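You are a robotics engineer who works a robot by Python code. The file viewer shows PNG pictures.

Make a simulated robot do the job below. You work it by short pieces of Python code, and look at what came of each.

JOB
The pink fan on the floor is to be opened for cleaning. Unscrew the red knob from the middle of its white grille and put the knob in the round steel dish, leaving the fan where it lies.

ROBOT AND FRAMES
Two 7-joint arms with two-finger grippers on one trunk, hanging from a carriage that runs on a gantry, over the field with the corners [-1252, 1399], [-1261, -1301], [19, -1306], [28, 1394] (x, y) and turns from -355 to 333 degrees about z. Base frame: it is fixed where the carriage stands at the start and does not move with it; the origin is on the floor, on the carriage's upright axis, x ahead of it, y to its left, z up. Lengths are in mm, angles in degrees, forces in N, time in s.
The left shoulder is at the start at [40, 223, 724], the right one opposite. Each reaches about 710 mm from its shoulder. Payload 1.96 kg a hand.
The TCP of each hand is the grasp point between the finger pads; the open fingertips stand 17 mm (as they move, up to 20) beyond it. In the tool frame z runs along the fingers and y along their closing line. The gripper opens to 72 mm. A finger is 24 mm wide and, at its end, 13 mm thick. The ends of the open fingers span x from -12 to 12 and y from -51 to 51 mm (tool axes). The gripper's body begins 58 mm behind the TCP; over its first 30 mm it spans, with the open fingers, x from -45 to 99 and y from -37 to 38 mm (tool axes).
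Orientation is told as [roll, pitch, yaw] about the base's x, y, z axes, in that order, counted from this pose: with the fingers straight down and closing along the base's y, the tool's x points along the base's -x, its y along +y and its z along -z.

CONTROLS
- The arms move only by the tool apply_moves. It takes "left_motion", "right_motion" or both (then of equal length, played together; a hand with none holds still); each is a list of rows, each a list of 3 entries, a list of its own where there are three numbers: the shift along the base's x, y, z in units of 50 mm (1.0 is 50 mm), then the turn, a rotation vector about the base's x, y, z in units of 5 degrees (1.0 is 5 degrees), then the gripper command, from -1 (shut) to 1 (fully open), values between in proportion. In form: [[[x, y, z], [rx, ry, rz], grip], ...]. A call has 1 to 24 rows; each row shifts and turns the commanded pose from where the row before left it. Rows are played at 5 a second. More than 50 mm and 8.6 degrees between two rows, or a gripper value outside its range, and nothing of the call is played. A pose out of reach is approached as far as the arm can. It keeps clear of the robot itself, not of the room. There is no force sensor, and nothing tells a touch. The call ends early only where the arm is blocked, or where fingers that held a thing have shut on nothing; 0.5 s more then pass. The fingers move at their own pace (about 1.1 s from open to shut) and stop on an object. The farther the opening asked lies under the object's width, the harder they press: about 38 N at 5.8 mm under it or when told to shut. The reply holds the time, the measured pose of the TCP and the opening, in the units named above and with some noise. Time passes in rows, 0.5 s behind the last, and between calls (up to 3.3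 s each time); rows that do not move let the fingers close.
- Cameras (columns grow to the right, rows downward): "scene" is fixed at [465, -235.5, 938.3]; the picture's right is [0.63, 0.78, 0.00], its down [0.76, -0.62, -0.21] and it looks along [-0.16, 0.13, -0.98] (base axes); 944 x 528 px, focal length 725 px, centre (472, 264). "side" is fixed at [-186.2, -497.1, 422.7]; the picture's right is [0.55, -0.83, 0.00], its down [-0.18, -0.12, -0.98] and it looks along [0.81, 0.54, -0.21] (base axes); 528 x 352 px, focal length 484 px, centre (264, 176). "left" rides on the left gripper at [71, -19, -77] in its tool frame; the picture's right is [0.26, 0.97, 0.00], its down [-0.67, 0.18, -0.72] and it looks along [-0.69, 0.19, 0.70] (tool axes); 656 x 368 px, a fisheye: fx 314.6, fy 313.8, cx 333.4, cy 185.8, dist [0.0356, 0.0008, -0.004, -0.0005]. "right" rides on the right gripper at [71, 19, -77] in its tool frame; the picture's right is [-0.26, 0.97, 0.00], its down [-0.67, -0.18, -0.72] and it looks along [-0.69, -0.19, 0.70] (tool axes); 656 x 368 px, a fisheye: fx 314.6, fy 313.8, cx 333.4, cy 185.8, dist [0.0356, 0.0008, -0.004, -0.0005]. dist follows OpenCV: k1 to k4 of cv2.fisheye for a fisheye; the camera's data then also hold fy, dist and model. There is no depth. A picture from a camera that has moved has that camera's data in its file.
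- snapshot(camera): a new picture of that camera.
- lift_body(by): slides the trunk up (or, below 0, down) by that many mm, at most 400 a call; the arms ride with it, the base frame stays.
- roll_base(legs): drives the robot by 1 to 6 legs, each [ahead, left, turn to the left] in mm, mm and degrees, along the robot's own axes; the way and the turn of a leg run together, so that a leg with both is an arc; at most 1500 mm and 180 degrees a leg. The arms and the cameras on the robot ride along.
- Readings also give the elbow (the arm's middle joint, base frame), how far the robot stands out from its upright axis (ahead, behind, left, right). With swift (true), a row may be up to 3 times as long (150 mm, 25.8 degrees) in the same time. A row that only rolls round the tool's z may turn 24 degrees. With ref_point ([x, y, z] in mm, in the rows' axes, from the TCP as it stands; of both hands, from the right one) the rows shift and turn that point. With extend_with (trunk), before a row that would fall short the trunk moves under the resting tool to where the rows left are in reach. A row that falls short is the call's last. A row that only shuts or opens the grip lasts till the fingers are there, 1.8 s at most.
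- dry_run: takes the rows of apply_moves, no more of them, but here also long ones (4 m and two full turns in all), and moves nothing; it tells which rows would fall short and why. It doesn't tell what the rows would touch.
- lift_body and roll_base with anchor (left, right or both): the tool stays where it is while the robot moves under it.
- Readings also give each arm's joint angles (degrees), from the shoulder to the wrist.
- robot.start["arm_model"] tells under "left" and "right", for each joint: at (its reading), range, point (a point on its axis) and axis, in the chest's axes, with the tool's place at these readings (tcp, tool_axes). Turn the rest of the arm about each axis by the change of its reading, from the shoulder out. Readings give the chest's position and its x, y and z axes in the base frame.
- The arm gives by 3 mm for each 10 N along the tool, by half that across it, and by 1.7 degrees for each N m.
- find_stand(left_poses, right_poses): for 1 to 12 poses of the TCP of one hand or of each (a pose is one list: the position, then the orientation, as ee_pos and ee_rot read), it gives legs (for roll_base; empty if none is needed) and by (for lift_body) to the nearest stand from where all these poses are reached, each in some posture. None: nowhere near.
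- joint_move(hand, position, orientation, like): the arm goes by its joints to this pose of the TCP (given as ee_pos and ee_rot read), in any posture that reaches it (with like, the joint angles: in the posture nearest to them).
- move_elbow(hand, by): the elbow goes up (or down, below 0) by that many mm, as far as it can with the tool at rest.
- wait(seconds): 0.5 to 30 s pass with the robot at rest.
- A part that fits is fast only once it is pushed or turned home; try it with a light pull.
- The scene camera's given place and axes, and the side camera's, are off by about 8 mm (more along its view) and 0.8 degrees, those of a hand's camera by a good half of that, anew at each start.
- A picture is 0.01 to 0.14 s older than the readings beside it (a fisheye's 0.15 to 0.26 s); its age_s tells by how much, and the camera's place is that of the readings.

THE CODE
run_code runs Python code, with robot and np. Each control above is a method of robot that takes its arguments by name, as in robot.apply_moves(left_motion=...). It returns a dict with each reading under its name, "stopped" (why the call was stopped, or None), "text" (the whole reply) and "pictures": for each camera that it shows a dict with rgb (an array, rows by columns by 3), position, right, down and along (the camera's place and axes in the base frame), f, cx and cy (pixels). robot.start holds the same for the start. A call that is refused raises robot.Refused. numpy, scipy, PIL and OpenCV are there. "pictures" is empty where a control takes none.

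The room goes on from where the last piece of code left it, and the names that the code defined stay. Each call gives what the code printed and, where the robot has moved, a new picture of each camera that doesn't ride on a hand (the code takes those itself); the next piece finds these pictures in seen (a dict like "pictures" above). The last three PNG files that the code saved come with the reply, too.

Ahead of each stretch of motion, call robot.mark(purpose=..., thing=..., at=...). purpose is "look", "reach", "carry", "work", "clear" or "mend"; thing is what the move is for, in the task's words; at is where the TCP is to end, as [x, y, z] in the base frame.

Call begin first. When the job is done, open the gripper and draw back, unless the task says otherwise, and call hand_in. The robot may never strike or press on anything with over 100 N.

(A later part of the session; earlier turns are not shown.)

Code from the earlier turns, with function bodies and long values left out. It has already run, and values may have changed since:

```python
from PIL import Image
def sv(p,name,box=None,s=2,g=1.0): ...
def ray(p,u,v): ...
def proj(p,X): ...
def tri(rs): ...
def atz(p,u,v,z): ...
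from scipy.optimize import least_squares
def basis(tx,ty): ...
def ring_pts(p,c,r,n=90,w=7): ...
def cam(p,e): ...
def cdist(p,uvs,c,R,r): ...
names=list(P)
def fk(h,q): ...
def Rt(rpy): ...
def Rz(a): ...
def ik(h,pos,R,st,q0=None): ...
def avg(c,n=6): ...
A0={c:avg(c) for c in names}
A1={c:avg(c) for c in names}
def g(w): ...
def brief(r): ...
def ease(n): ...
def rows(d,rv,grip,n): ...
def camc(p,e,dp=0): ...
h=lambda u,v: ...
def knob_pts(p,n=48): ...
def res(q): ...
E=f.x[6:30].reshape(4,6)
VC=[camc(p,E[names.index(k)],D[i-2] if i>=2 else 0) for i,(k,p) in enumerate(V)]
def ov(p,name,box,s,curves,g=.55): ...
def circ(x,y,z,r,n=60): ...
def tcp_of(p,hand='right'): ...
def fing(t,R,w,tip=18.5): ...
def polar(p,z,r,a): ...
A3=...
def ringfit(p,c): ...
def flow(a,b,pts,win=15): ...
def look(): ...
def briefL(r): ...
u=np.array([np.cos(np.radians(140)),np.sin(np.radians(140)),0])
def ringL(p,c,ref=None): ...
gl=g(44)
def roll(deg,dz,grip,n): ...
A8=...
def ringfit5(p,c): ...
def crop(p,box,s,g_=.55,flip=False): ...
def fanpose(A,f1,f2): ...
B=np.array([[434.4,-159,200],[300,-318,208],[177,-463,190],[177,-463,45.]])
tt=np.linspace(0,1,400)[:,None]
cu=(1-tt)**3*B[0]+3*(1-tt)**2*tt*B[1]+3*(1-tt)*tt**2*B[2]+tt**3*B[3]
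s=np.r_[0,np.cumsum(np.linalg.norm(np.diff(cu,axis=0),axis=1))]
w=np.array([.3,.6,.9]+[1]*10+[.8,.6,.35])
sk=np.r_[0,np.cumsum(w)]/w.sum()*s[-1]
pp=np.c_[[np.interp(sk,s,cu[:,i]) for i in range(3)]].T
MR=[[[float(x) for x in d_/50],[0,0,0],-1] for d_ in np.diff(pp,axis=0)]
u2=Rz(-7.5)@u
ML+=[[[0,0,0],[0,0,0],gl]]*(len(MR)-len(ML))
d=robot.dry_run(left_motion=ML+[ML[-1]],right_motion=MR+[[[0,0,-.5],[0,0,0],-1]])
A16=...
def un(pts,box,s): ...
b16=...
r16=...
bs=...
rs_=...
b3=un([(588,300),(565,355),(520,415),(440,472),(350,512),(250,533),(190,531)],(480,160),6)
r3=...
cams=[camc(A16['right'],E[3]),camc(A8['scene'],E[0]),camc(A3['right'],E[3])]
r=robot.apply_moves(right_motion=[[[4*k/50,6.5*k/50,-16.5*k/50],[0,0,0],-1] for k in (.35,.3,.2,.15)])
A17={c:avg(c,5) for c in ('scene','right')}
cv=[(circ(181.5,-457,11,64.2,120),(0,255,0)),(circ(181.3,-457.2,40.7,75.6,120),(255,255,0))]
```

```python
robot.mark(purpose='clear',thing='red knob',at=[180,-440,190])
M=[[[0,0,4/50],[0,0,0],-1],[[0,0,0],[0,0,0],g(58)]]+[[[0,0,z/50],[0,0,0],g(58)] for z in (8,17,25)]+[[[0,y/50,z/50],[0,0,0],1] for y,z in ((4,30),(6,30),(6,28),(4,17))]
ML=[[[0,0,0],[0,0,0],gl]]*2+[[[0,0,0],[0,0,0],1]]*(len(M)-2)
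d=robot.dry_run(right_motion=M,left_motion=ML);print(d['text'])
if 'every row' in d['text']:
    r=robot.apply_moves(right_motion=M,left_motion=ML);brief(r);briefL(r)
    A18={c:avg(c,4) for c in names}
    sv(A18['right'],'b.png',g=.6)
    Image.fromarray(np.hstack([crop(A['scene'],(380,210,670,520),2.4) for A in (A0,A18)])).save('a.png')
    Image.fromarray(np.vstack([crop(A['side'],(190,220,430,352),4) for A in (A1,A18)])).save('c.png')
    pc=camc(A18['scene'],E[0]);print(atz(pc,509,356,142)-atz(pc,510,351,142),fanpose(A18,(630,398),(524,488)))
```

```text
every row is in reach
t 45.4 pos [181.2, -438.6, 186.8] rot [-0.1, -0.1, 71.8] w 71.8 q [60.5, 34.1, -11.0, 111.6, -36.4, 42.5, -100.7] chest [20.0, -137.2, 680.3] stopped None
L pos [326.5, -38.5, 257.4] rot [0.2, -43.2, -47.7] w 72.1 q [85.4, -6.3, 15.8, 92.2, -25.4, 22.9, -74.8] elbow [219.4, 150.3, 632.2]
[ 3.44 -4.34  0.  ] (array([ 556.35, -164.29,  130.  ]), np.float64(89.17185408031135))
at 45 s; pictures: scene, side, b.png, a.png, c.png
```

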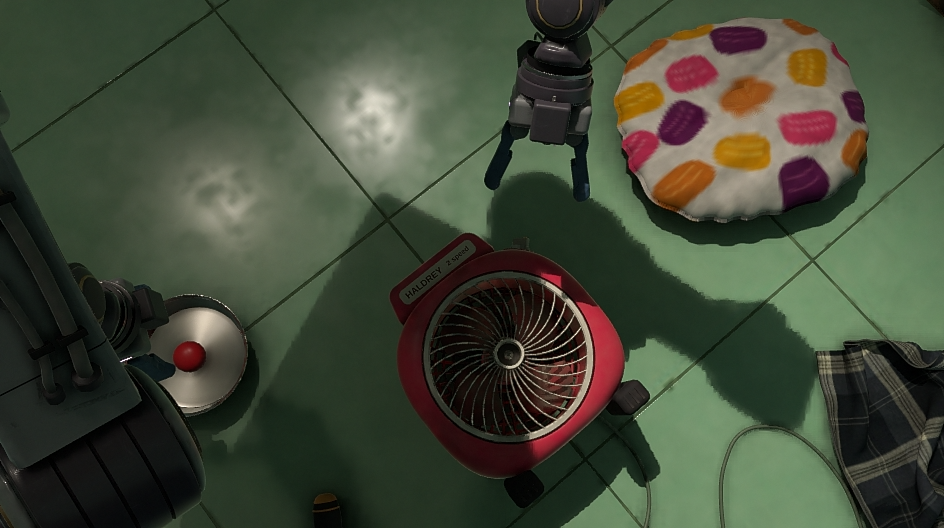

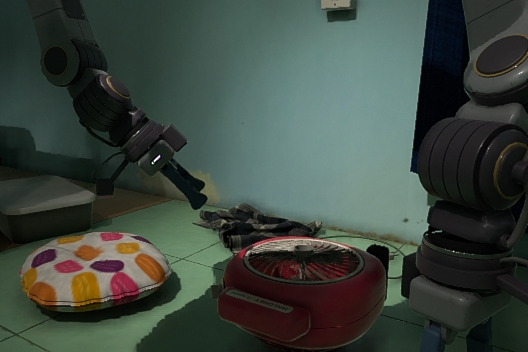

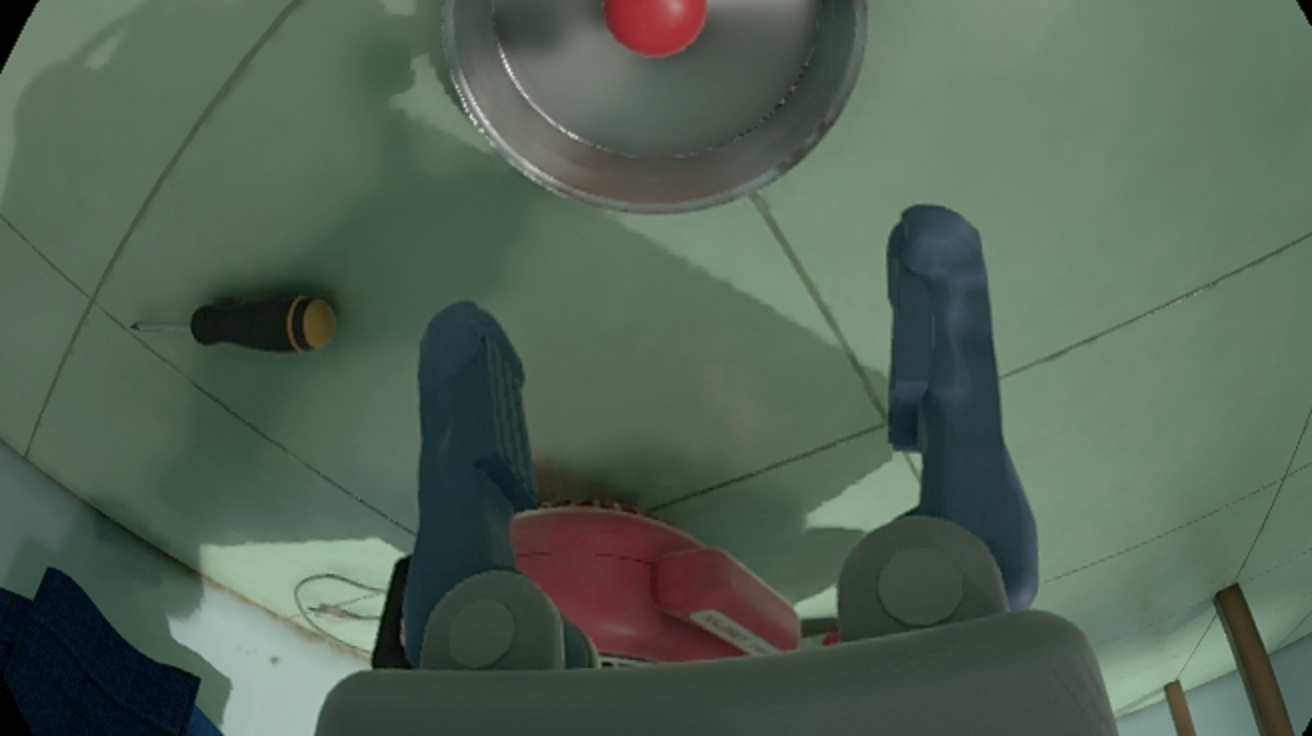

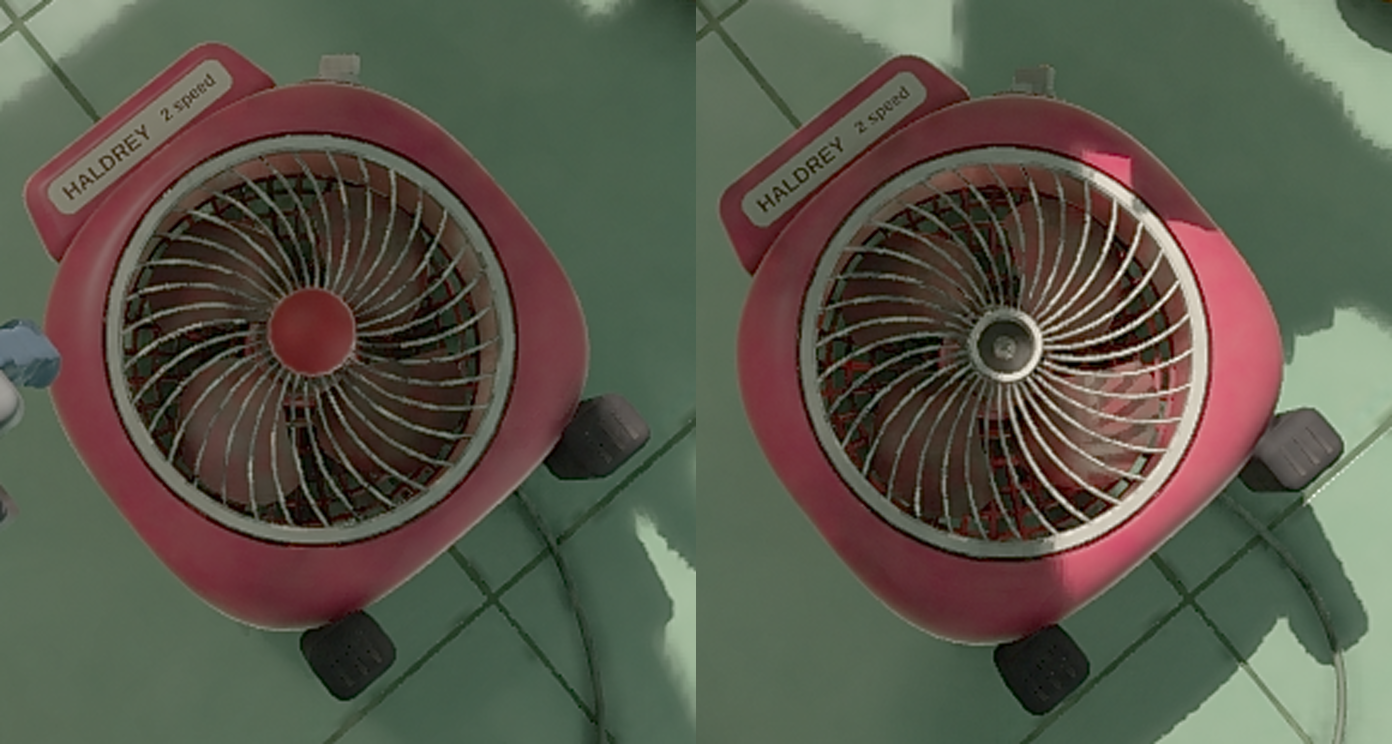

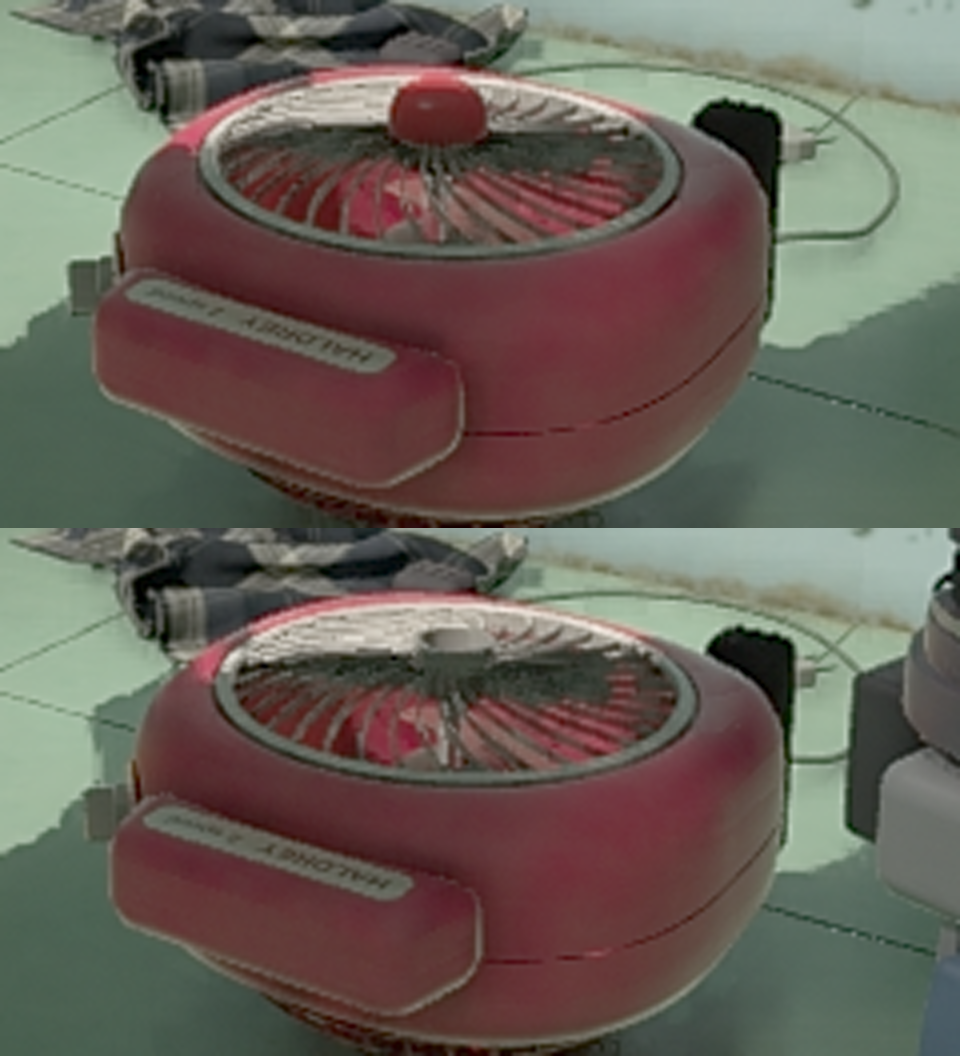

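Request:
hand_in()

```text
Handed in.
```

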